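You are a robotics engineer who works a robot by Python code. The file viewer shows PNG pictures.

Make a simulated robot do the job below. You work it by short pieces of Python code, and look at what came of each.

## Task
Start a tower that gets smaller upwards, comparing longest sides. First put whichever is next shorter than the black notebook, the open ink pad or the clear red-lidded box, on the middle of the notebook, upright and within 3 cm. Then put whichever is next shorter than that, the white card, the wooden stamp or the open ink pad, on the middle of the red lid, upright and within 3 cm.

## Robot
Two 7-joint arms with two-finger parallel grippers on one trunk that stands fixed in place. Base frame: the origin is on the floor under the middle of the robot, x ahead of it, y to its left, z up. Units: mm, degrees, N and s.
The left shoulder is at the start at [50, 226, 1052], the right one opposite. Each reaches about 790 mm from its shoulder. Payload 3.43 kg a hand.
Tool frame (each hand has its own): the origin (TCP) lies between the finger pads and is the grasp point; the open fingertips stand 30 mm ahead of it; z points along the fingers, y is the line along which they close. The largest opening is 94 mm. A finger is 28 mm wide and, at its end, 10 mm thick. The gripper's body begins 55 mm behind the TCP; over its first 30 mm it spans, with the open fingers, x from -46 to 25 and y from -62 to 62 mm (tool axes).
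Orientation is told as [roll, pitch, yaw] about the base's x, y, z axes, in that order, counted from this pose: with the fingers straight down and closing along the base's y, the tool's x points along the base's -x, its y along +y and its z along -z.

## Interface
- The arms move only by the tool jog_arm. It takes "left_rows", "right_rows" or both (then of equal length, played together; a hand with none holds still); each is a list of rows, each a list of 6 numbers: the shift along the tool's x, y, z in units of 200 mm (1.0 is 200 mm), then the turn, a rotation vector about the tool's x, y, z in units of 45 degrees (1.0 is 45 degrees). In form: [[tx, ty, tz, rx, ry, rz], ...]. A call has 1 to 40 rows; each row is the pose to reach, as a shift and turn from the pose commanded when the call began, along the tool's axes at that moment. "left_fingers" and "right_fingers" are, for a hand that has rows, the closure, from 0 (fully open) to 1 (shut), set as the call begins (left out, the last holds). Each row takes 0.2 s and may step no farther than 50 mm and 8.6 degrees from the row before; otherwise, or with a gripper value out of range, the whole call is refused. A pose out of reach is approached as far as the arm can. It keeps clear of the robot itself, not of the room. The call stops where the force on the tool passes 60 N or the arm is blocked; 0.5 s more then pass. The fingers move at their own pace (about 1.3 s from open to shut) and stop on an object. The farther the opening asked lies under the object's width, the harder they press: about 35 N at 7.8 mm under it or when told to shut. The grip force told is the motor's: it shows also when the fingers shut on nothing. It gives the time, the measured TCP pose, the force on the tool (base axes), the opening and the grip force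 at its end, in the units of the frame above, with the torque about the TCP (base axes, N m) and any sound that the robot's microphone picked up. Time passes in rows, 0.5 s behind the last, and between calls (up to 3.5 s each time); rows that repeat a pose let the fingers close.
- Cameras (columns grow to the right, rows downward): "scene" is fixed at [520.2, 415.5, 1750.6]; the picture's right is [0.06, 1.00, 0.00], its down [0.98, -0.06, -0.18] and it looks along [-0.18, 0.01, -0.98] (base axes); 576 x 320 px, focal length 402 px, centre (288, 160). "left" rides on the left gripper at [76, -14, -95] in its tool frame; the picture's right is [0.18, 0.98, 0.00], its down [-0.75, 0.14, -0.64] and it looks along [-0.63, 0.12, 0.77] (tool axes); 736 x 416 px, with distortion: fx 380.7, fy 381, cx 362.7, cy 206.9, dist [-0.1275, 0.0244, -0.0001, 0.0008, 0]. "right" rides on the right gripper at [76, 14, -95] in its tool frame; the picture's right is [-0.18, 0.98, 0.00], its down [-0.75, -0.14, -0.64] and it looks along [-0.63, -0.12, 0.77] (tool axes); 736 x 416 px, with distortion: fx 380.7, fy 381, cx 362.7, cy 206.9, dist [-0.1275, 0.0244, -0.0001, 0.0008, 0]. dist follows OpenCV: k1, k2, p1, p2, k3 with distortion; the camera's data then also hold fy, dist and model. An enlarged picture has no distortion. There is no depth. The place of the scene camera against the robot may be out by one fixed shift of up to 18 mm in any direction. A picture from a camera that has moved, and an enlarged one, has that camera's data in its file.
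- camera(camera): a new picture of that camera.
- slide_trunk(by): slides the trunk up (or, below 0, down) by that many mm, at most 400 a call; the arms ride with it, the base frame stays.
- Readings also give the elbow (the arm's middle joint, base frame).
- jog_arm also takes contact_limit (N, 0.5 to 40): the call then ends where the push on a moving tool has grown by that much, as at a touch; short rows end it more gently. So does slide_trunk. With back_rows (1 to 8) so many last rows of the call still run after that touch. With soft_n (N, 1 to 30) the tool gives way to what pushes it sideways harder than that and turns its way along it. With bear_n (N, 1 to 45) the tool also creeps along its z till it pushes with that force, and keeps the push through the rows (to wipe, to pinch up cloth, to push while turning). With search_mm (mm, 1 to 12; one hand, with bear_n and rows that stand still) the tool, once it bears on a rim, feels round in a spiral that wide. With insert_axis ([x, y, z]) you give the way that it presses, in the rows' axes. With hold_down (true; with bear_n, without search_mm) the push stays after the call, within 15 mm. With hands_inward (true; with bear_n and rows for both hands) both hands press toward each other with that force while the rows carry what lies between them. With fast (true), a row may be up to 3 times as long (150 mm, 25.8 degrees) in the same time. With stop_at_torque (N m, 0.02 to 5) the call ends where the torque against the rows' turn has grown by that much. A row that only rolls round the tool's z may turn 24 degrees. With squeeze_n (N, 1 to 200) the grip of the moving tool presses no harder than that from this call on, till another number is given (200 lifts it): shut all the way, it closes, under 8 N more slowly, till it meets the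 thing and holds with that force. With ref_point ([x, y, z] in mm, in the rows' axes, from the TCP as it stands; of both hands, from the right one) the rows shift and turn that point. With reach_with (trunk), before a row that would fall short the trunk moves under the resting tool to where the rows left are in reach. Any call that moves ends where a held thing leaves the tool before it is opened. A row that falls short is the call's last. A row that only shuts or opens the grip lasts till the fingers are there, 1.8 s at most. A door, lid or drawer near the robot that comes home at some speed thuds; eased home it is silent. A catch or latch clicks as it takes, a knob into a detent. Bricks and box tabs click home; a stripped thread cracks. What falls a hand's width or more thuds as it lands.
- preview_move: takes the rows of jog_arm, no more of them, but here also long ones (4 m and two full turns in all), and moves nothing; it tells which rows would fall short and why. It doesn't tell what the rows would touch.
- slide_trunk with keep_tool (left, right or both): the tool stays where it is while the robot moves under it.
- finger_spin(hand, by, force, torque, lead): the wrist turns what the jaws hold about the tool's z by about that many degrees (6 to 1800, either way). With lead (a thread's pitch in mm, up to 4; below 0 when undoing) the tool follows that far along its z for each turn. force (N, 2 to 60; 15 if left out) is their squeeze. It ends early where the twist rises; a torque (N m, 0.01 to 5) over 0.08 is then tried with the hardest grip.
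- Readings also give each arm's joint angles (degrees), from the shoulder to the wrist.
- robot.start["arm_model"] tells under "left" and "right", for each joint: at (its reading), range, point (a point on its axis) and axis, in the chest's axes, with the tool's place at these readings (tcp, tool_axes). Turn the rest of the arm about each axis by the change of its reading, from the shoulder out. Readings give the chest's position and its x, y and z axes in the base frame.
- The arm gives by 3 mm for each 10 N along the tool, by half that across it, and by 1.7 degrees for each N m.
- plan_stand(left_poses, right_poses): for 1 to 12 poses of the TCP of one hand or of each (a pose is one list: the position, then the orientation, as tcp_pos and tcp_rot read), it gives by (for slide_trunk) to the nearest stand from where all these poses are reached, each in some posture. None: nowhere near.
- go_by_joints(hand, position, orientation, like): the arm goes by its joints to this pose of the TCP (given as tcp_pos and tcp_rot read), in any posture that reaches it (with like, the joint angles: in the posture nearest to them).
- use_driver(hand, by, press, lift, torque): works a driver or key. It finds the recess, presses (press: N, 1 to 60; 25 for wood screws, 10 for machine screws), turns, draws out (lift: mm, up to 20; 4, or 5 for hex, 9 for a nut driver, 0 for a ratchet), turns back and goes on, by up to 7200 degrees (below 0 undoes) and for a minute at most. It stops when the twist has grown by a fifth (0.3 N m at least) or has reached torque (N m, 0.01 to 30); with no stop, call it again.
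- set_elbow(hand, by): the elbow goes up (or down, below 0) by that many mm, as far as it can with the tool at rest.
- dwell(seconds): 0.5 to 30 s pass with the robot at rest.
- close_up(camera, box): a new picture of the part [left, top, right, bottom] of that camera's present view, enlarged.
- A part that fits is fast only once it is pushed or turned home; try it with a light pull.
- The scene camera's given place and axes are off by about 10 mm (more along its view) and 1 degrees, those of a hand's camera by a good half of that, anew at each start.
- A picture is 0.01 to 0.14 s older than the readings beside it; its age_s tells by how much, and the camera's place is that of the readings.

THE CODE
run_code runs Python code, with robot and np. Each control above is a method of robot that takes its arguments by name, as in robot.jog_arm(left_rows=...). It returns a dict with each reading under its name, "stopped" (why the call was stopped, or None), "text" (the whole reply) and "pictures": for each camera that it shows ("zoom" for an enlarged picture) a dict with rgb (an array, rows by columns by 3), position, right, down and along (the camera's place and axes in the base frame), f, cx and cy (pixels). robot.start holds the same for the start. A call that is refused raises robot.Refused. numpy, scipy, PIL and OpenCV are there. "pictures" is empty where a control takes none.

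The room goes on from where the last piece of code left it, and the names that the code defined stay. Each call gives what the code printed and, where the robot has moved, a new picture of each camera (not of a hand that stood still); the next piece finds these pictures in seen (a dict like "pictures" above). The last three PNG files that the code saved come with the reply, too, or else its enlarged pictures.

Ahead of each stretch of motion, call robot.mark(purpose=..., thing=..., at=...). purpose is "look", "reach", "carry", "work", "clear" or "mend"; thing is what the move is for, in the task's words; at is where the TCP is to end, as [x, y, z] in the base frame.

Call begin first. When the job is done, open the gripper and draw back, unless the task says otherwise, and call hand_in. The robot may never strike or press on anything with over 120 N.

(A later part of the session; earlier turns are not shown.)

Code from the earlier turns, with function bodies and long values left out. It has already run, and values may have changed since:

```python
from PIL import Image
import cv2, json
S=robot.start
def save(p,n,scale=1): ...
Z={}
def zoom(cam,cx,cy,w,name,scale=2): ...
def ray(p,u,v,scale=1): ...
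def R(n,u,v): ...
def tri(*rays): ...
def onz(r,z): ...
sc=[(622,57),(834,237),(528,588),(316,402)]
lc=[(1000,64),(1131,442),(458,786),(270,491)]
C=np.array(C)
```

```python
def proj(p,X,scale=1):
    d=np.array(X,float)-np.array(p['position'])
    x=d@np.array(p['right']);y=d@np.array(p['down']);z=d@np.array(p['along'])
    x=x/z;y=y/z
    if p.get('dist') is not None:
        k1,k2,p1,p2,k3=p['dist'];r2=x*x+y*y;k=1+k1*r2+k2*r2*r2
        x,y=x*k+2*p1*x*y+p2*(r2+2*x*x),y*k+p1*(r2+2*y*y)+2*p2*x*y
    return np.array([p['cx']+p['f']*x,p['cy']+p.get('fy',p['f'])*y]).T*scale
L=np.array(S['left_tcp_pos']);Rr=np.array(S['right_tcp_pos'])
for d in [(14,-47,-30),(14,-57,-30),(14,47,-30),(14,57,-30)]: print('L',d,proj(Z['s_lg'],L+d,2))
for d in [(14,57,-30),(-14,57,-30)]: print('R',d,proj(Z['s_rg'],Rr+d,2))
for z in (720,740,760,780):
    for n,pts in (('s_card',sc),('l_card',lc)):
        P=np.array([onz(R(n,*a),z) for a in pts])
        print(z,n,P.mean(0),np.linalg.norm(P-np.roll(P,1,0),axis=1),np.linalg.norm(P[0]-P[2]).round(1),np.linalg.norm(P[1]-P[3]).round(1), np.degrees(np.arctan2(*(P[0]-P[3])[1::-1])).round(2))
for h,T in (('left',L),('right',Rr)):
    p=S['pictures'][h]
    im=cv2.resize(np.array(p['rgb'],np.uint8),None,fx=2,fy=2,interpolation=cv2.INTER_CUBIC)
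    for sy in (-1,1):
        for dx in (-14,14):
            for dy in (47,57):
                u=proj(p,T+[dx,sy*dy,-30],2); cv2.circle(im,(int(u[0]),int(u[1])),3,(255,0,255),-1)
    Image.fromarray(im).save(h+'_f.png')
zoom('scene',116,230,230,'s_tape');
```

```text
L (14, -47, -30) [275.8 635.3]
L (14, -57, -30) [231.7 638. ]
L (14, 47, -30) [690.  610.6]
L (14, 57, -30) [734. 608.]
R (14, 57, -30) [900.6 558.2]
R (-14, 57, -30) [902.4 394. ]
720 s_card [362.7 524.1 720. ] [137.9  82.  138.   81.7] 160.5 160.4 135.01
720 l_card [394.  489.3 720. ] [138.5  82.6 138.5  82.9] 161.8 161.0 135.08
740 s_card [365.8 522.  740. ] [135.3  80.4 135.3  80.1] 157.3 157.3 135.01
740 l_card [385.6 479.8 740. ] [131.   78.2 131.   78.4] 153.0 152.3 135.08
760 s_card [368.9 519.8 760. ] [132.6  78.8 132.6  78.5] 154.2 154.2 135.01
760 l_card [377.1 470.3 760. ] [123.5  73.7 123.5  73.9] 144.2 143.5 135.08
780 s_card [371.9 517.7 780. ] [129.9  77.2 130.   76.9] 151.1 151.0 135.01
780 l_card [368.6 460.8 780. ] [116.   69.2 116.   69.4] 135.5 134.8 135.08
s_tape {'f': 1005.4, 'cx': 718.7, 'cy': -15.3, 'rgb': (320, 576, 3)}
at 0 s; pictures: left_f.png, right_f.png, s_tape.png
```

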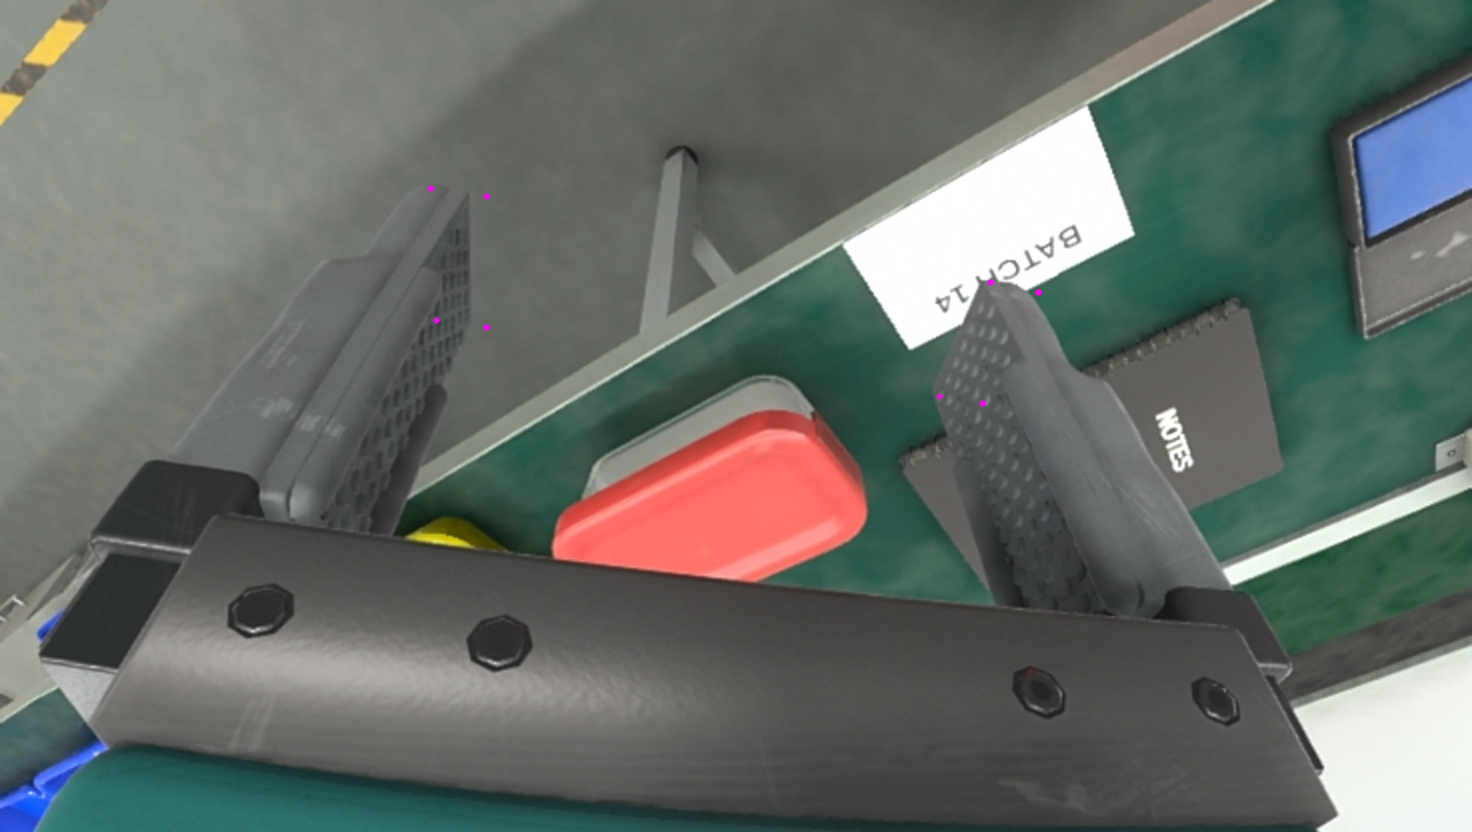

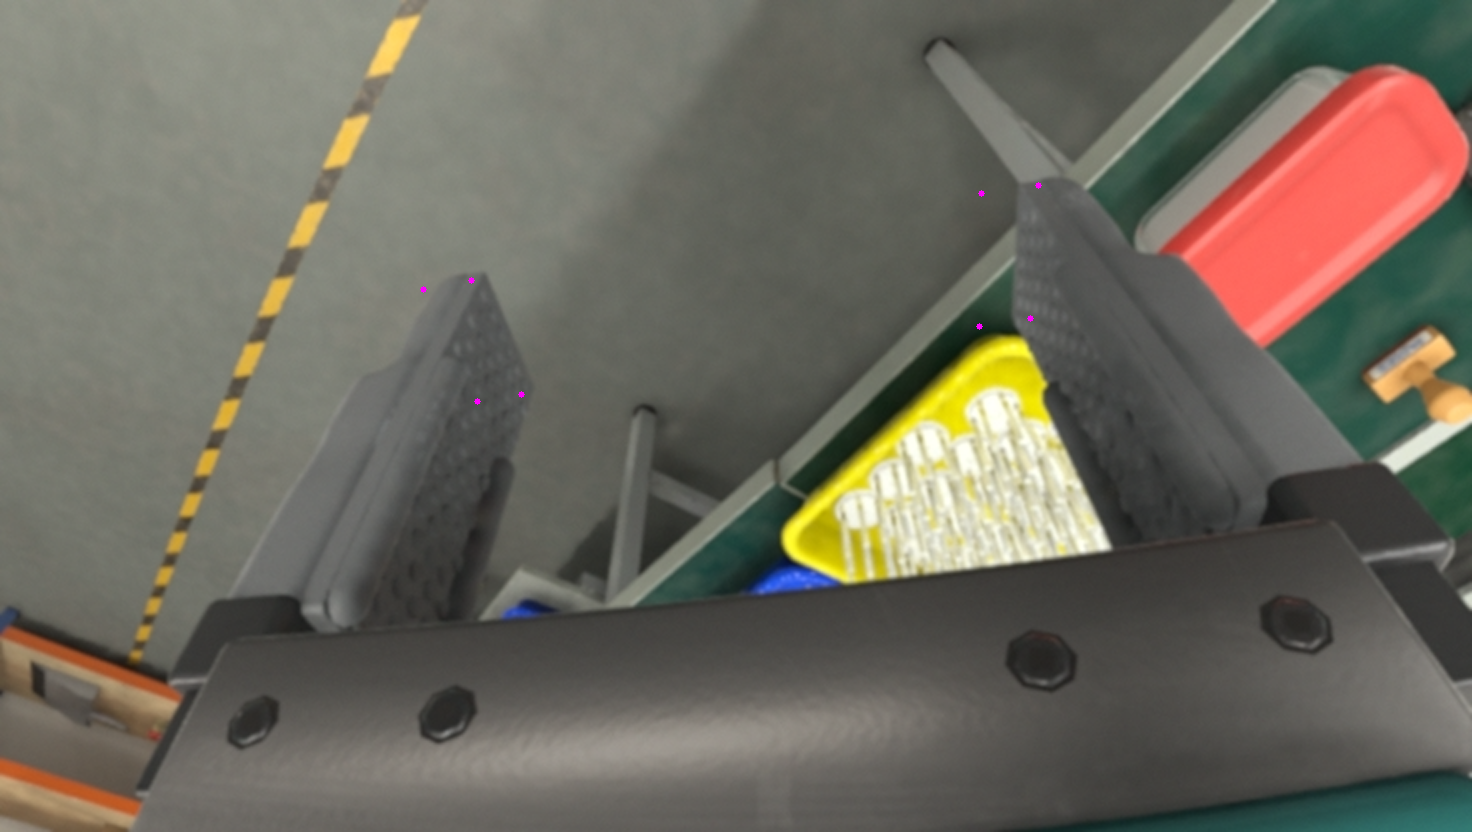

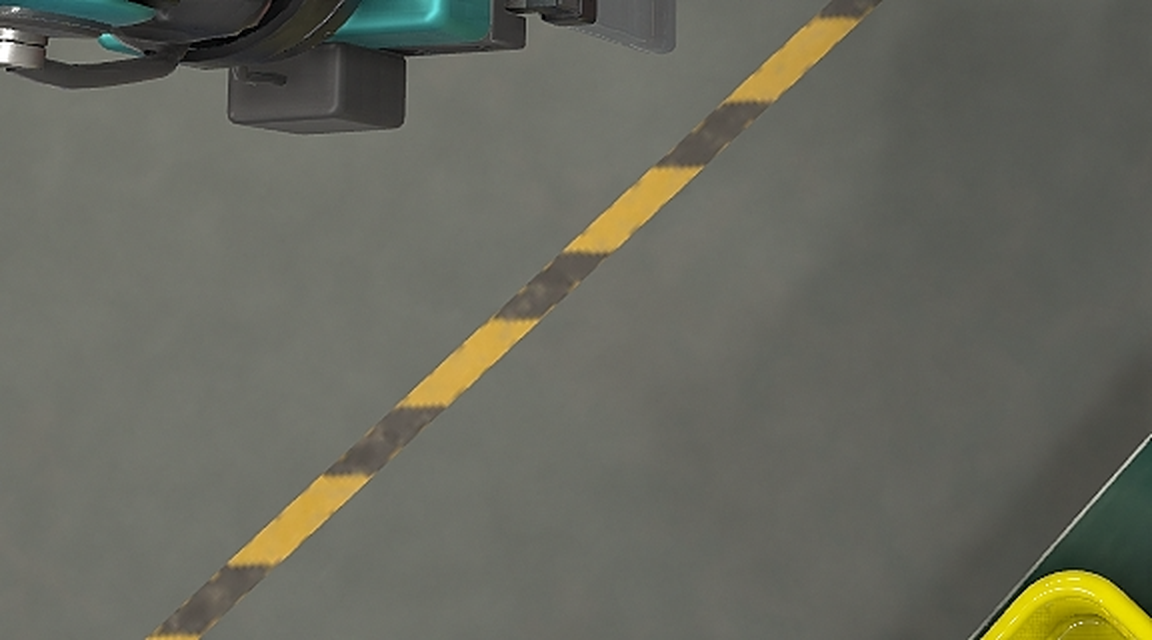

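```python
zoom('right',170,75,260,'r_tape');zoom('left',65,38,128,'l_tape');zoom('scene',356,293,96,'s_stamp');
```

```text
r_tape {'f': 897.4, 'cx': 879.0, 'cy': 554.4, 'rgb': (416, 736, 3)}
l_tape {'f': 1617.6, 'cx': 1799.8, 'cy': 1018.6, 'rgb': (416, 736, 3)}
s_stamp {'f': 2406.1, 'cx': -119.5, 'cy': -637.0, 'rgb': (320, 576, 3)}
at 0 s; pictures: r_tape.png, l_tape.png, s_stamp.png
```

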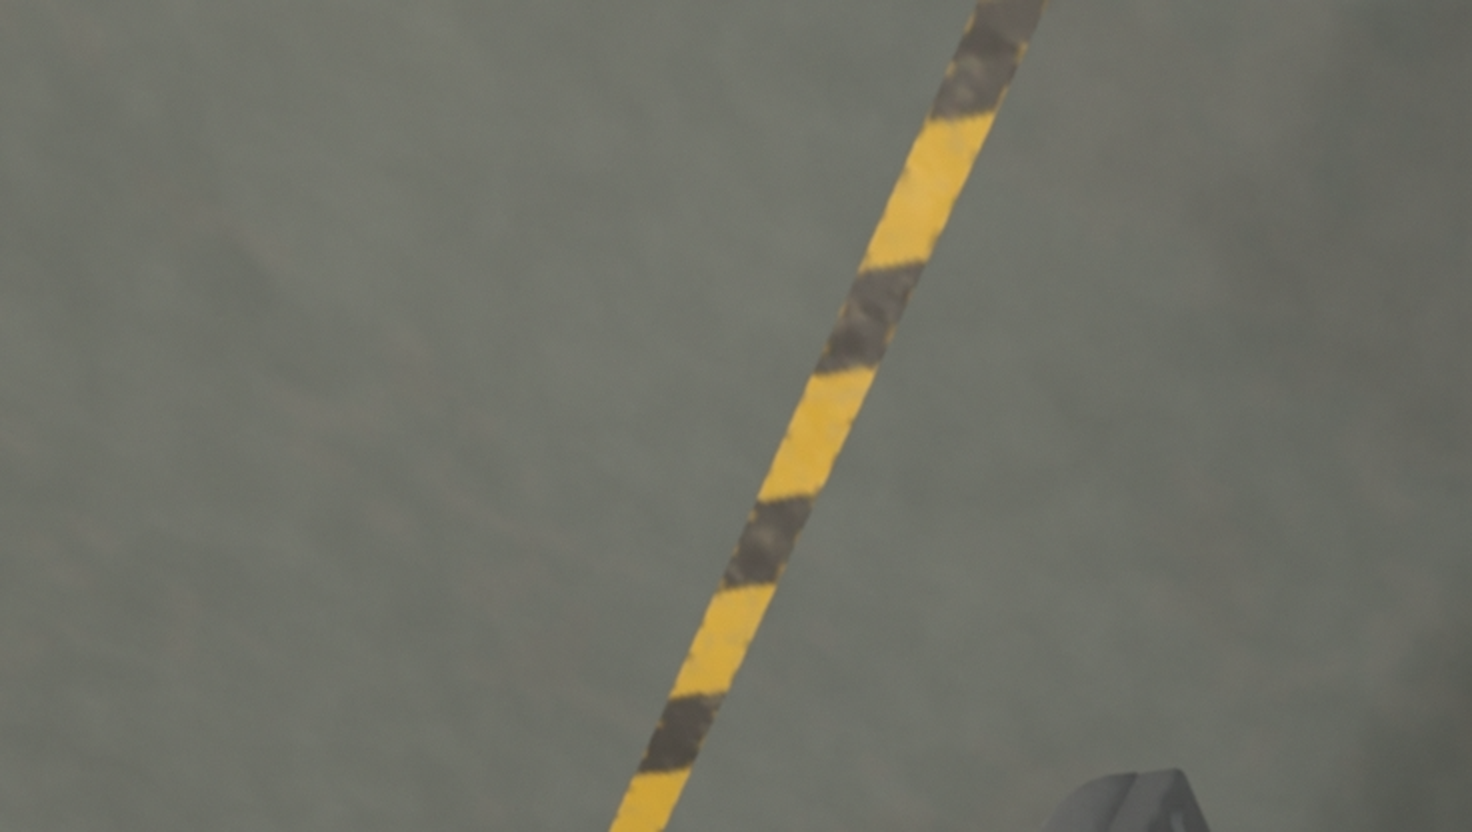

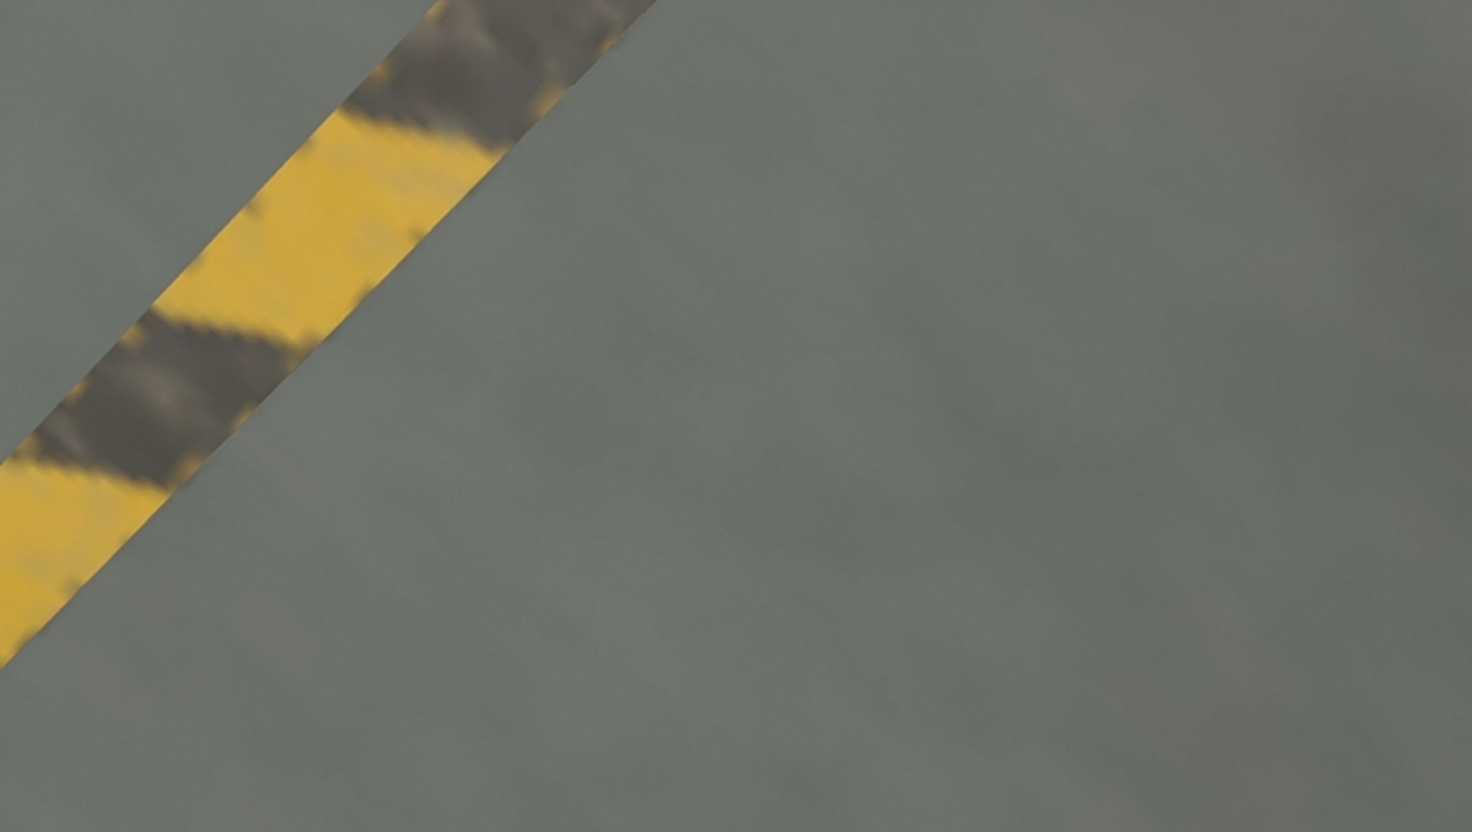

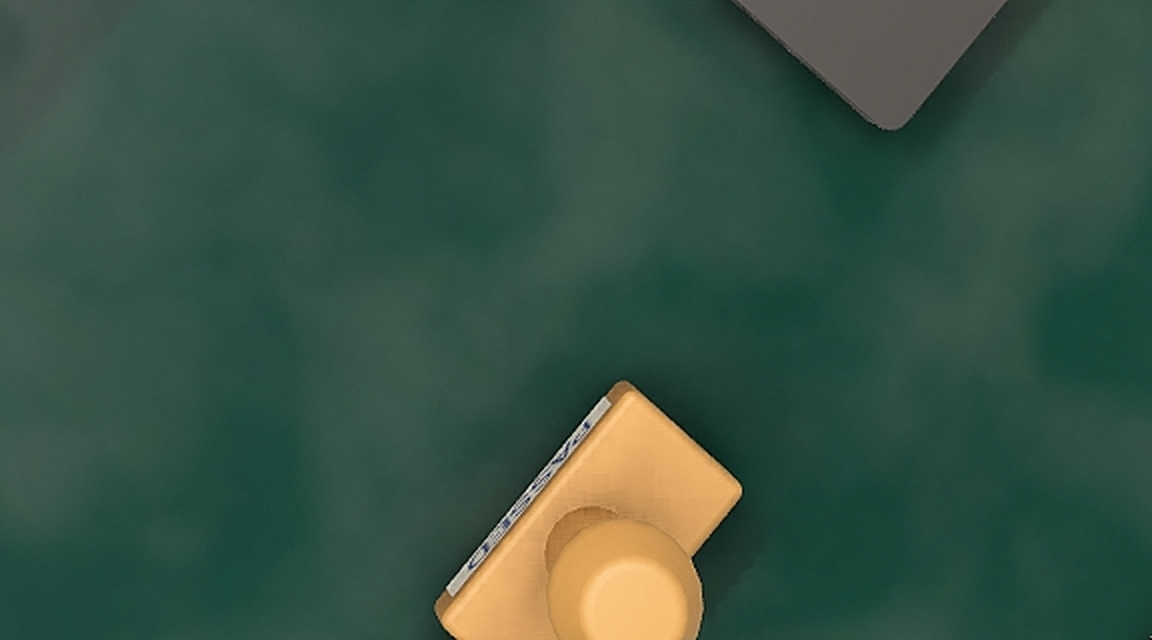

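```python
zoom('right',470,40,123,'r_foot',1);zoom('left',340,80,123,'l_foot',1);zoom('scene',170,170,115,'s_tape2');
```

```text
r_foot {'f': 1971.6, 'cx': -217.9, 'cy': 1111.4, 'rgb': (416, 736, 3)}
l_foot {'f': 2145.7, 'cx': 500.8, 'cy': 938.9, 'rgb': (416, 736, 3)}
s_tape2 {'f': 2011.1, 'cx': 879.0, 'cy': 109.9, 'rgb': (320, 576, 3)}
at 0 s; pictures: r_foot.png, l_foot.png, s_tape2.png
```

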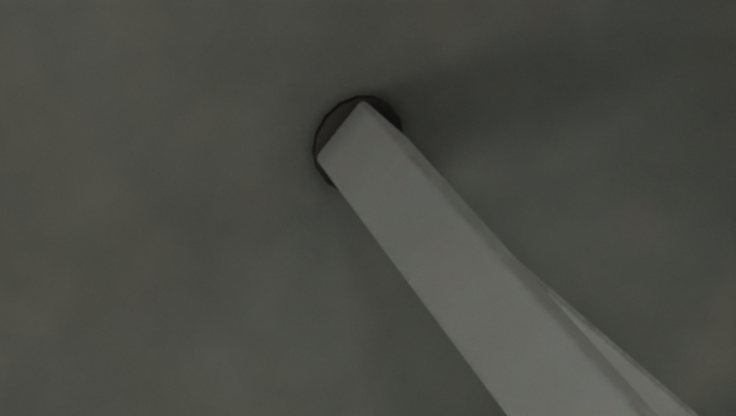

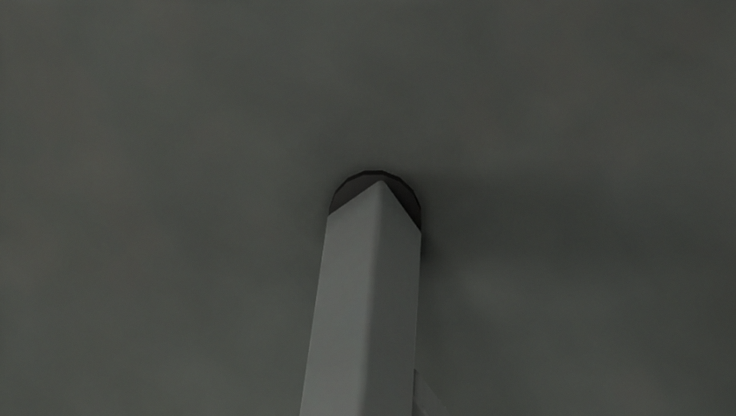

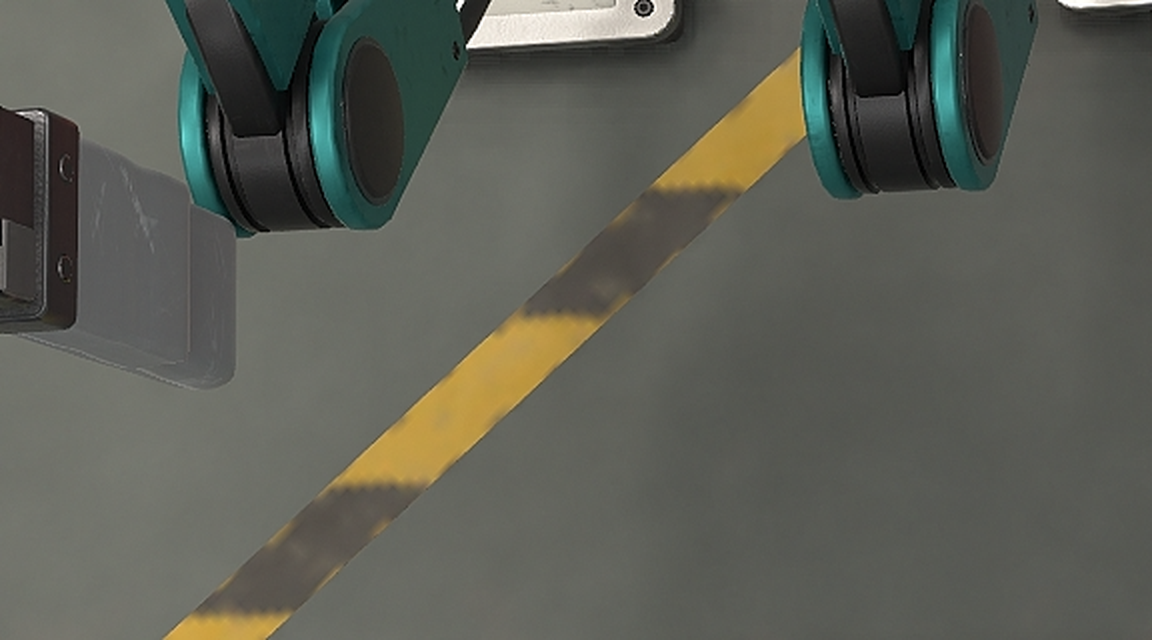

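```python
st=[(841,15),(748,101),(677,167),(585,253),(517,319),(420,407),(347,474),(250,566)]
rt=[(961,116),(892,266),(845,371),(785,499),(747,587),(698,695),(665,770)]
lt=[(421,130),(235,328),(88,472)]
for n,pts in (('s_tape',st),('r_tape',rt),('l_tape',lt)):
    print(n);print(np.array([onz(R(n,*a),0) for a in pts]))
print(tri(ray(Z['r_foot'],363,101),ray(Z['l_foot'],381,180)))
```

```text
s_tape
[[ 206.7  -92.     0. ]
 [ 278.  -173.8    0. ]
 [ 332.  -235.4    0. ]
 [ 401.4 -314.1    0. ]
 [ 454.1 -371.5    0. ]
 [ 523.1 -452.3    0. ]
 [ 575.  -512.3    0. ]
 [ 645.3 -590.8    0. ]]
r_tape
[[ 463.9 -403.9    0. ]
 [ 532.3 -483.4    0. ]
 [ 584.6 -543.1    0. ]
 [ 653.4 -623.8    0. ]
 [ 704.9 -681.7    0. ]
 [ 772.7 -759.7    0. ]
 [ 823.4 -817.2    0. ]]
l_tape
[[ 587.3 -571.8    0. ]
 [ 655.6 -650.4    0. ]
 [ 709.  -714.8    0. ]]
(array([610.5, 328.7, 112.2]), [4.4, 4.4])
at 0 s; pictures: none, as the robot has not moved
```

```python
from scipy.spatial.transform import Rotation as Rot
from scipy.optimize import least_squares
R0=np.diag([-1.,1,-1])
def toolR(rpy): return Rot.from_euler('xyz',rpy,degrees=True).as_matrix()@R0
def rpyOf(M): return Rot.from_matrix(M@R0.T).as_euler('xyz',degrees=True)
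Z['l_full']=S['pictures']['left'];Z['r_full']=S['pictures']['right'];Z['s_full']=S['pictures']['scene']
def corr(p,c):
    # c: shift (cam axes, mm), rotvec (cam axes, deg)
    M=np.array([p['right'],p['down'],p['along']],float).T
    U,_,Vt=np.linalg.svd(M);M=U@Vt
    q=dict(p);q['position']=np.array(p['position'])+M@c[:3]
    M2=M@Rot.from_rotvec(np.radians(c[3:6])).as_matrix()
    q['right'],q['down'],q['along']=M2.T
    return q
pts={}  # name -> list of (pic,u,v,sigma) at scale 2
def add(n,*obs): pts.setdefault(n,[]).extend(obs)
for i,(a,b) in enumerate(zip(sc,lc)): add('card%d'%i,('s_card',*a,1.5),('l_card',*b,1.5))
add('nbA',('s_nb',596,33,2.5),('l_nb',829,457,4))
add('nbB',('s_box',944,232,3),('l_box',1322,350,4))
add('nbC',('s_nb',854,248,2.5),('l_nb',919,823,4))
add('padspot',('s_pad',612,444,2),('l_nb',1298,317,3))
add('padblue',('s_pad',453,430,3),('l_nb',1163,279,4))
add('padlid',('s_pad',645,613,3),('l_nb',1150,516,4))
add('lidspot',('s_box',586,372,3),('l_box',722,597,3),('r_box',861,583,3))
add('st1',('s_stamp',611,404,3),('r_stamp',1213,248,4))
add('st2',('s_stamp',453,597,3),('r_stamp',846,474,4))
add('st3',('s_stamp',742,491,4),('r_stamp',1350,328,5))
add('st4',('s_stamp',634,610,4),('r_stamp',1382,650,6))
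add('foot',('r_foot',726,202,4),('l_foot',762,360,4))
for i in range(4): add('tape%d'%i,('s_tape',*st[4+i],2),('r_tape',*rt[i],2))
for i in range(3):
    add('tape%d'%(i+2),('l_tape',*lt[i],5))
add('tape4',('r_tape',*rt[4],2))
add('brk',('s_nb',1104,160,2),('l_nb',1342,770,3))
def solve(extra=None,verbose=True):
    names=list(pts)
    X0=[tri(*[R(o[0],o[1],o[2]) for o in pts[n]])[0] for n in names]
    def unpack(x): return {'s':x[0:6],'l':x[6:12],'r':x[12:18]},x[18],x[19:22],dict(zip(names,x[22:].reshape(-1,3)))
    def res(x):
        c,zt,g,P=unpack(x);r=[]
        r+=list(c['s']/[13,13,17,1,1,1])+list(c['l']/[4,4,5,.6,.6,.6])+list(c['r']/[4,4,5,.6,.6,.6])
        cc={}
        def cam(n):
            if n not in cc: cc[n]=corr(Z[n],c[n[0]])
            return cc[n]
        for n in names:
            for (pic,u,v,s) in pts[n]: r+=list((proj(cam(pic),P[n],2)-[u,v])/s)
            if n.startswith('card'): r.append((P[n][2]-zt)/0.2)
            if n.startswith('tape'): r.append((P[n][2]-1)/1.)
        # fingertips: half gap g0, half width g1, length g2
        r+=[(g[0]-47.5)/1,(g[1]-14)/1,(g[2]-30)/1.5]
        for pic,T,sx,sy,u,v,s in [('l_full',L,-1,-1,469,193,6),('l_full',L,1,-1,470,325,10),('l_full',L,-1,1,986,282,6),('l_full',L,1,1,933,394,10),
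                                  ('r_full',Rr,-1,-1,485,273,6),('r_full',Rr,1,-1,533,385,10),('r_full',Rr,-1,1,1019,183,6),('r_full',Rr,1,1,1013,318,10),
                                  ('s_lg',L,1,-1,383,560,10),('s_lg',L,1,1,820,530,10)]:
            r+=list((proj(cam(pic),T+[sx*g[1],sy*g[0],-g[2]],2)-[u,v])/s)
        r+=list((proj(cam('s_rg'),Rr+[0,g[0]+9,-g[2]+1],2)-[995,405])/10)
        if extra: r+=extra(c,zt,P,cam)
        return np.array(r)
    x0=np.concatenate([np.zeros(18),[735,47,14,30],np.ravel(X0)])
    so=least_squares(res,x0,x_scale='jac')
    c,zt,g,P=unpack(so.x)
    cov=np.linalg.inv(so.jac.T@so.jac);sd=np.sqrt(np.diag(cov))
    if verbose:
        with np.printoptions(precision=2):
            print('cost',so.cost,len(so.fun)-len(x0));print(c,'zt',zt,sd[18],g);print(sd[:18])
        for n in names: print(n,P[n],[ (proj(corr(Z[o[0]],c[o[0][0]]),P[n],2)-o[1:3]).round(0).tolist() for o in pts[n]])
    return c,zt,P
CC,zt,P=solve()
def RC(n,u,v,s=2): return ray(corr(Z[n],CC[n[0]]),u,v,s)
```

```text
cost 10.171114444212925 58
{'s': array([-12.56,   9.36,  40.51,  -0.4 ,  -1.42,   0.34]), 'l': array([ 1.6 ,  1.16, -0.35,  0.08,  0.28,  0.14]), 'r': array([-3.04,  1.25,  4.01,  0.01, -0.49, -0.25])} zt 751.1548873378617 2.624783757820649 [47.75 13.78 29.52]
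[3.53 4.07 3.89 0.28 0.25 0.28 0.92 1.3  1.72 0.29 0.26 0.23 1.06 1.25
 1.98 0.27 0.3  0.22]
card0 [308.8 497.1 751.1] [[-1.0, -0.0], [0.0, 0.0]]
card1 [362.7 550.7 751.1] [[0.0, -1.0], [-0.0, 0.0]]
card2 [452.7 460.5 751.2] [[1.0, 0.0], [-0.0, -1.0]]
card3 [398.8 406.9 751.2] [[-0.0, 0.0], [0.0, -0.0]]
nbA [385.5 629.9 760.4] [[0.0, -0.0], [-0.0, 0.0]]
nbB [532.4 482.8 760.3] [[0.0, -0.0], [-0.0, 0.0]]
nbC [489.4 733.3 760.4] [[0.0, -0.0], [-1.0, 0.0]]
padspot [336.3 720.3 751.6] [[-0.0, 1.0], [1.0, -0.0]]
padblue [331.  671.6 761.7] [[-0.0, 1.0], [1.0, -0.0]]
padlid [387.6 722.  757.1] [[-0.0, 0.0], [0.0, -0.0]]
lidspot [566.1 367.1 813.6] [[0.0, -2.0], [1.0, 0.0], [-1.0, 1.0]]
st1 [681.5 527.8 765.2] [[-0.0, 0.0], [0.0, -0.0]]
st2 [713.9 495.5 765.2] [[-0.0, 0.0], [0.0, -0.0]]
st3 [698.  550.5 766.3] [[0.0, -0.0], [-0.0, 0.0]]
st4 [707.5 521.7 816.5] [[-1.0, 1.0], [1.0, -1.0]]
foot [640.1 335.8  17.2] [[-0.0, -1.0], [0.0, 1.0]]
tape0 [ 463.7 -419.     1. ] [[-1.0, -1.0], [0.0, 0.0]]
tape1 [ 532.1 -499.3    1. ] [[0.0, -0.0], [-0.0, 0.0]]
tape2 [ 584.2 -559.5    1.1] [[0.0, 1.0], [-1.0, -0.0], [1.0, -1.0]]
tape3 [ 653.1 -639.4    0.8] [[-0.0, -0.0], [2.0, -1.0], [-5.0, 2.0]]
tape4 [ 705.  -700.     1.1] [[3.0, -1.0], [-1.0, 0.0]]
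brk [457.2 853.9 748.7] [[-0.0, 0.0], [0.0, -0.0]]
at 0 s; pictures: none, as the robot has not moved
```

```python
eu=np.array([-1,1,0])/2**.5; ev=np.array([1,1,0])/2**.5; ez=np.array([0,0,1.])
def uv(X): X=np.array(X); return np.stack([X@eu,X@ev,X@ez],-1)
def W(u,v,z): return u*eu+v*ev+z*ez
print('card',uv([P['card%d'%i] for i in range(4)]))
print('nb',uv([onz(RC('s_nb',*a),760.3) for a in [(596,31),(857,248),(557,611),(295,381)]]))
print('pad base',uv([onz(RC('s_pad',*a),763) for a in [(502,33),(690,184),(457,452),(268,298)]]))
print('pad lid',uv([onz(RC('s_pad',*a),757) for a in [(692,197),(880,346),(646,620),(457,462)]]))
print('pad corner',tri(RC('s_pad',273,298),RC('l_nb',1125,43)))
print('pad corner2',tri(RC('s_pad',457,450),RC('l_nb',1151,306)))
def redcont(n):
    im=np.array(Z[n]['rgb']).astype(float)
    im=cv2.resize(im,None,fx=2,fy=2,interpolation=cv2.INTER_CUBIC)
    m=((im[...,0]-im[...,1])>(25 if n!='s_box' else 40))&(im[...,0]>1.45*im[...,1])
    cs,_=cv2.findContours(m.astype(np.uint8),cv2.RETR_EXTERNAL,cv2.CHAIN_APPROX_NONE)
    return max(cs,key=cv2.contourArea)[:,0,:]+0.5
for z in (800,805,810,815,820):
  for n in ('s_box','l_box','r_box'):
    c=redcont(n)
    Q=uv([onz(RC(n,*a),z) for a in c[::3]])
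    print(z,n,Q.min(0)[:2],Q.max(0)[:2],(Q.max(0)-Q.min(0))[:2])
print('box bottom',uv([onz(RC('l_box',*a),751) for a in [(440,297),(640,193),(850,80),(900,65),(960,75),(1000,112),(1040,168),(395,328),(355,430)]]))
print('box bottom',uv([onz(RC('r_box',*a),751) for a in [(410,467),(640,265),(870,65)]]))
print('edge',uv([onz(RC('l_box',*a),751) for a in [(0,327),(560,2)]]))
```

```text
card [[133.1 569.8 751.1]
 [132.9 645.9 751.1]
 [  5.5 645.7 751.2]
 [  5.8 569.7 751.2]]
nb [[173.3 717.4 760.3]
 [173.1 865.6 760.3]
 [-36.  864.7 760.3]
 [-36.1 716.3 760.3]]
pad base [[344.7 644.5 763. ]
 [344.1 714.9 763. ]
 [236.3 713.8 763. ]
 [236.3 643.5 763. ]]
pad lid [[344.1 718.1 757. ]
 [344.1 787.1 757. ]
 [235.1 786.  757. ]
 [236.  716.  757. ]]
pad corner (array([288.3, 623.4, 763.6]), [0.1, 0.1])
pad corner2 (array([336.9, 671.9, 763.3]), [0.3, 0.3])
800 s_box [-218.5  597.1] [-45.1 697.1] [173.4 100. ]
800 l_box [-227.9  598.5] [-42.7 713.9] [185.1 115.5]
800 r_box [-192.5  599.8] [-40.4 715.2] [152.1 115.4]
805 s_box [-217.7  597.4] [-45.3 696.8] [172.4  99.5]
805 l_box [-223.   594.9] [-41.  708.4] [181.9 113.5]
805 r_box [-192.2  595.8] [-42.1 709.6] [150.1 113.8]
810 s_box [-217.   597.7] [-45.6 696.6] [171.4  98.9]
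810 l_box [-218.1  591.4] [-39.4 702.8] [178.8 111.5]
810 r_box [-191.9  591.7] [-43.8 704. ] [148.  112.3]
815 s_box [-216.3  598. ] [-45.8 696.4] [170.5  98.4]
815 l_box [-213.2  587.8] [-37.7 697.3] [175.6 109.5]
815 r_box [-191.5  587.6] [-45.6 698.3] [146.  110.7]
820 s_box [-215.5  598.3] [-46.  696.1] [169.5  97.8]
820 l_box [-208.4  584.2] [-36.  691.7] [172.4 107.5]
820 r_box [-191.2  583.5] [-47.3 692.7] [143.9 109.2]
box bottom [[-178.   612.   751. ]
 [-128.3  612.9  751. ]
 [ -79.5  613.   751. ]
 [ -70.   615.3  751. ]
 [ -62.   623.6  751. ]
 [ -60.3  635.4  751. ]
 [ -61.   651.6  751. ]
 [-191.1  613.5  751. ]
 [-217.7  631.4  751. ]]
box bottom [[-177.4  612.4  751. ]
 [-123.   613.   751. ]
 [ -75.4  613.8  751. ]]
edge [[-257.2  567.5  751. ]
 [-113.1  568.2  751. ]]
at 0 s; pictures: none, as the robot has not moved
```

```python
def rel(r,T): return (r[0]-T,r[1])
for nm,a,b in [('box top outer +y corner',(620,538),(290,632)),('box bottom outer +y corner',(640,582),None),('rail bottom +x+y',(803,469),(678,484)),('teal top +x+y',(783,395),(503,428)),('screw',(763,464),(592,483))]:
    if b: print(nm,tri(rel(RC('s_lg',*a),L),rel(RC('s_rg',*b),Rr)))
print('box bottom outer',tri(rel(RC('s_lg',640,582),L),rel(RC('s_tape',404,126),Rr)))
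print('box top outer',tri(rel(RC('s_lg',626,541),L),rel(RC('s_tape',336,121),Rr)))
print('box top outer -y',tri(rel(RC('s_lg',454,550),L),rel(RC('s_tape',228,124),Rr)))
print('box bottom outer -y',tri(rel(RC('s_lg',477,592),L),rel(RC('s_tape',300,135),Rr)))
zoom('left',395,222,123,'l_box2');zoom('left',315,240,123,'l_box3');zoom('right',670,55,123,'r_box2');
```

```text
box top outer +y corner (array([45.9, 15.1, 96.2]), [0.6, 0.6])
rail bottom +x+y (array([23.9, 46.9, 57.2]), [0.0, 0.0])
teal top +x+y (array([ 22.9,  46. , 102.9]), [0.0, 0.0])
screw (array([24.9, 39.8, 66.9]), [0.2, 0.2])
box bottom outer (array([45.2, 15.2, 62.9]), [0.1, 0.1])
box top outer (array([47.2, 16.4, 99.7]), [0.4, 0.4])
box top outer -y (array([ 45.7, -14.8,  96.5]), [0.2, 0.2])
box bottom outer -y (array([ 45.3, -15.7,  61.8]), [0.4, 0.4])
l_box2 {'f': 2257.0, 'cx': 174.1, 'cy': 117.5, 'rgb': (416, 736, 3)}
l_box3 {'f': 2241.8, 'cx': 653.8, 'cy': 10.1, 'rgb': (416, 736, 3)}
r_box2 {'f': 1697.5, 'cx': -1171.6, 'cy': 969.7, 'rgb': (416, 736, 3)}
at 0 s; pictures: l_box2.png, l_box3.png, r_box2.png
```

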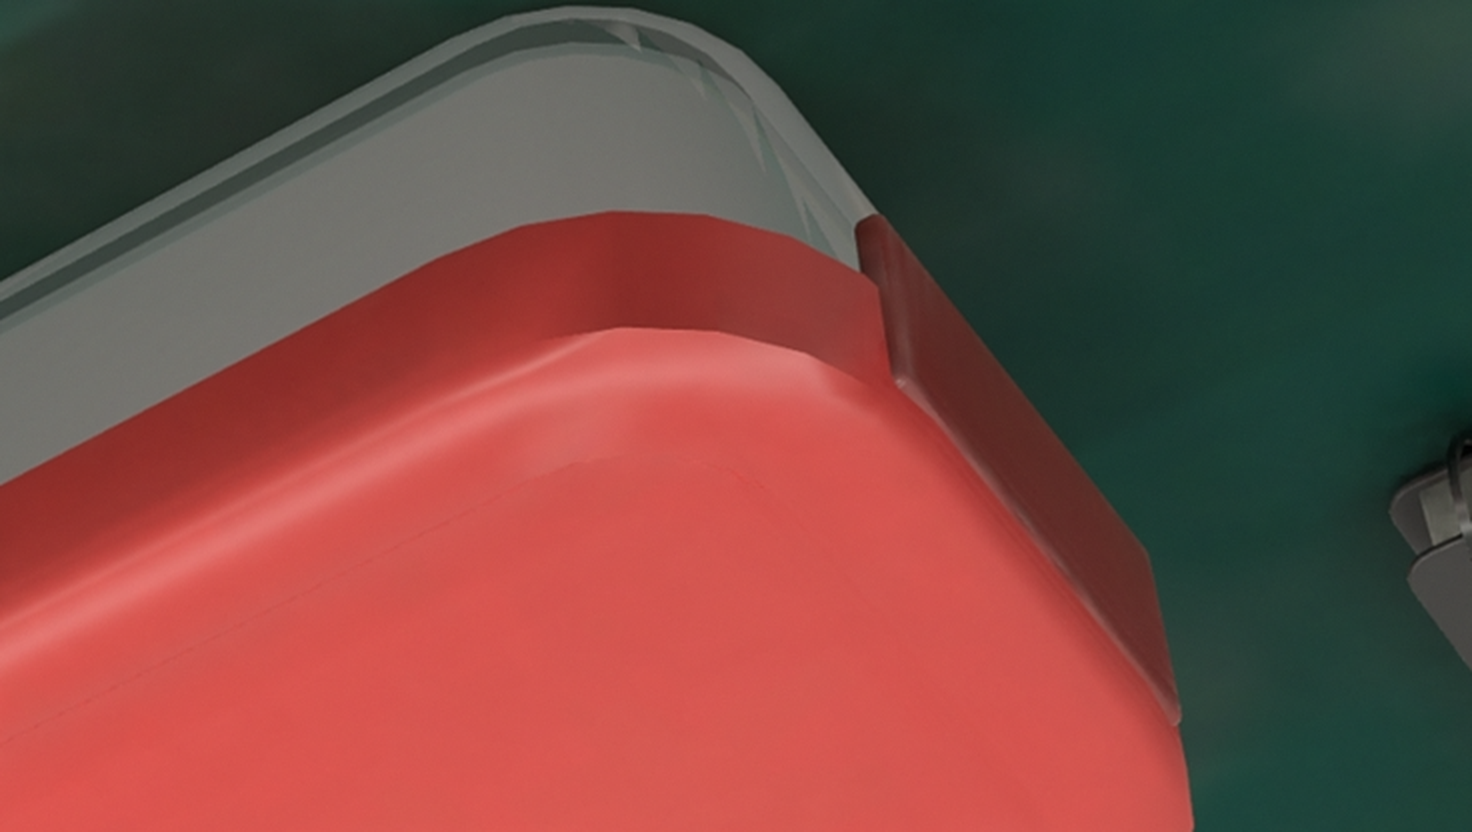

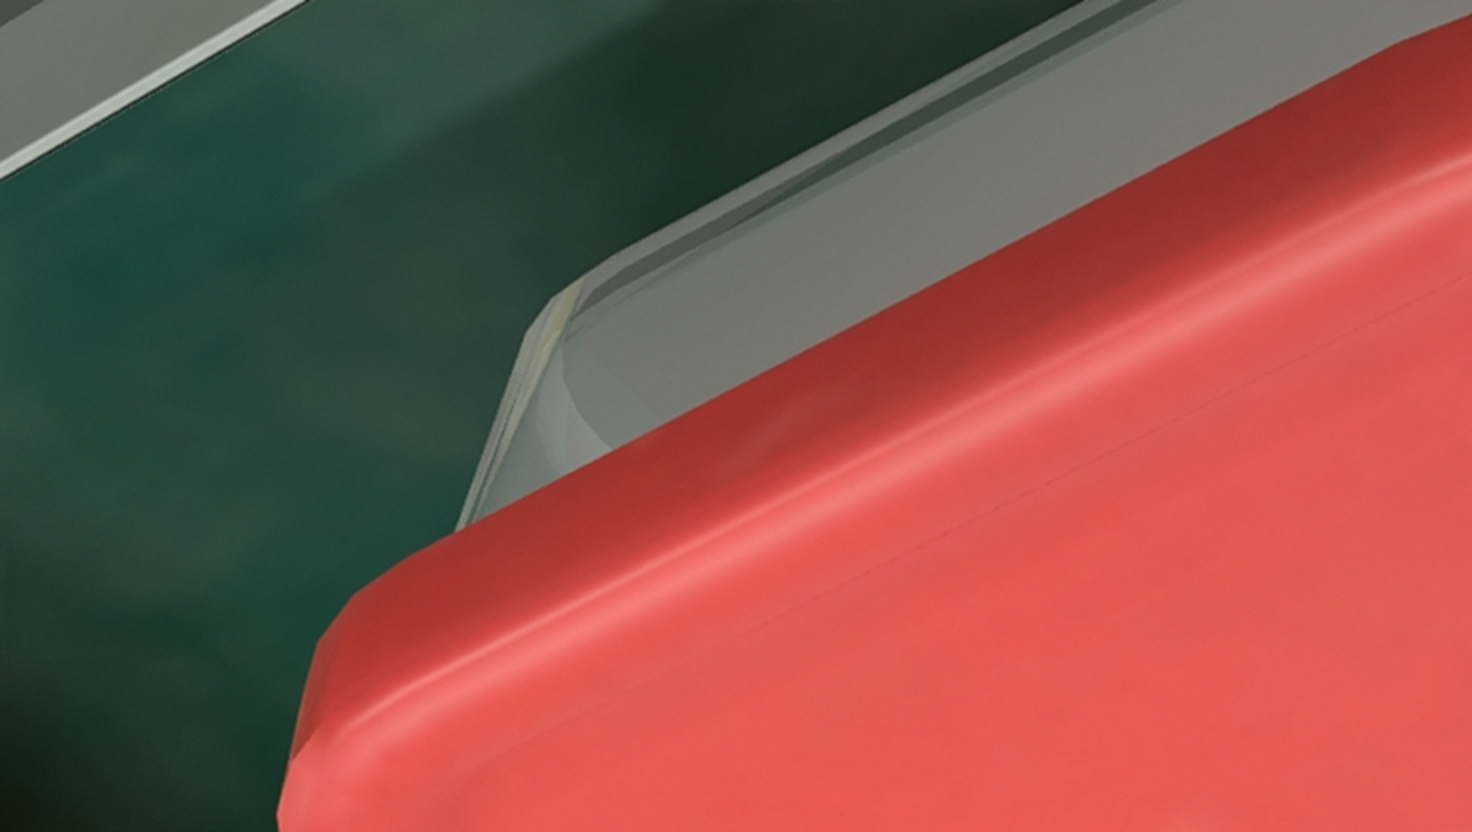

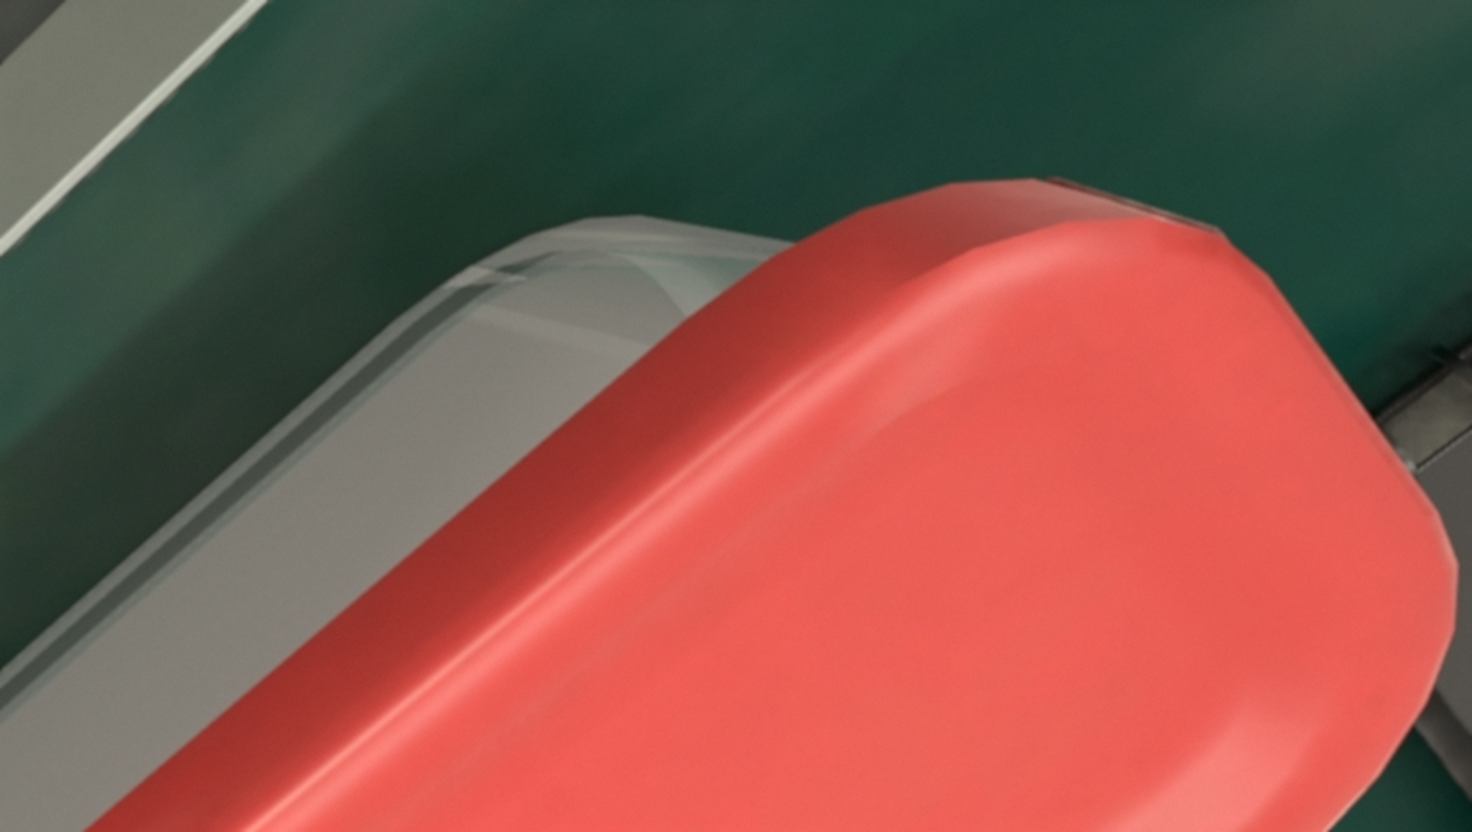

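```python
for a,b in [((437,259),(774,256)),((521,226),(861,211)),((613,211),(951,184)),((706,215),(1032,178)),((620,328),(1069,222)),((716,332),(1150,215))]:
    x,e=tri(RC('l_box2',*a),RC('r_box2',*b));print(uv(x),e)
def onplane(r,n,c):
    o,d=r;return o+d*(c-o@n)/(d@n)
print('skirt bottom',uv([onplane(RC('l_box2',*a),ev,598) for a in [(0,485),(437,259)]]),uv([onplane(RC('l_box3',*a),ev,598) for a in [(415,553),(1395,44)]]),uv([onplane(RC('r_box2',*a),ev,598) for a in [(86,830),(774,256)]]))
print('flap',uv([onplane(RC('l_box2',*a),eu,-45.5) for a in [(876,213),(905,385),(1147,548),(1181,720)]]))
for z in (751,754,757):
    print(z,uv([onz(RC('l_box2',*a),z) for a in [(0,281),(450,38),(507,15),(568,6),(632,9),(692,24),(742,50),(775,84),(872,210)]])[:,:2].round(1).tolist())
    print(z,uv([onz(RC('r_box2',*a),z) for a in [(0,667),(420,300),(470,265),(528,235),(585,218),(640,215),(795,242)]])[:,:2].round(1).tolist())
    print(z,uv([onz(RC('l_box3',*a),z) for a in [(1083,0),(612,256),(552,298),(526,332)]])[:,:2].round(1).tolist())
c=redcont('s_box');Q=uv([onz(RC('s_box',*a),814) for a in c])
print(cv2.minAreaRect(Q[:,:2].astype(np.float32)))
for s in (2,4,6,8,10,12,15,20,25,30):
    m=abs(Q[:,0]-(-46-s))<0.4; print(s,Q[m,1].min().round(1),Q[m,1].max().round(1))
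```

```text
[-70.7 591.  811.8] [0.5, 0.5]
[-63.9 593.4 810.9] [1.2, 1.2]
[-57.6 598.  809.9] [1.9, 1.9]
[-52.5 604.6 808.1] [2.4, 2.4]
[-57.6 597.7 824.7] [2.0, 2.0]
[-52.6 604.3 822.8] [2.4, 2.4]
skirt bottom [[-121.2  598.   801. ]
 [ -75.3  598.   801.2]] [[-185.   598.   800.9]
 [ -75.4  598.   801.2]] [[-139.8  598.   802.6]
 [ -68.6  598.   804. ]]
flap [[-45.5 621.4 792.3]
 [-45.5 622.1 813.8]
 [-45.5 671.2 790.9]
 [-45.5 671.  813. ]]
751 [[-135.0, 611.8], [-81.8, 611.8], [-75.9, 612.6], [-70.6, 615.0], [-65.8, 618.7], [-62.1, 623.4], [-59.8, 628.7], [-59.3, 634.0], [-59.6, 652.8]]
751 [[-130.2, 612.4], [-79.2, 613.2], [-74.1, 614.2], [-68.8, 616.4], [-64.2, 619.9], [-60.6, 624.6], [-52.2, 641.8]]
751 [[-120.1, 611.7], [-180.2, 611.9], [-189.1, 612.9], [-194.6, 615.1]]
754 [[-133.3, 609.8], [-80.6, 609.9], [-74.7, 610.6], [-69.5, 613.0], [-64.8, 616.7], [-61.1, 621.3], [-58.8, 626.6], [-58.3, 631.8], [-58.5, 650.4]]
754 [[-130.5, 610.2], [-79.9, 610.9], [-74.7, 611.9], [-69.5, 614.1], [-65.0, 617.6], [-61.4, 622.3], [-53.0, 639.4]]
754 [[-118.5, 609.8], [-178.1, 609.9], [-187.0, 610.9], [-192.4, 613.1]]
757 [[-131.7, 607.9], [-79.4, 607.9], [-73.6, 608.7], [-68.4, 611.0], [-63.7, 614.7], [-60.0, 619.3], [-57.8, 624.5], [-57.3, 629.7], [-57.5, 648.1]]
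757 [[-130.7, 607.9], [-80.5, 608.7], [-75.4, 609.7], [-70.2, 611.9], [-65.7, 615.3], [-62.1, 620.0], [-53.9, 636.9]]
757 [[-117.0, 607.8], [-176.0, 608.0], [-184.8, 609.0], [-190.2, 611.1]]
((-131.05221557617188, 647.1735229492188), (170.6819610595703, 98.31482696533203), 0.12296077609062195)
2 617.0 677.7
4 612.9 681.8
6 610.2 684.9
8 607.5 687.3
10 606.0 689.0
12 604.4 690.4
15 602.2 692.5
20 600.1 694.4
25 598.9 695.7
30 598.4 696.4
at 0 s; pictures: none, as the robot has not moved
```

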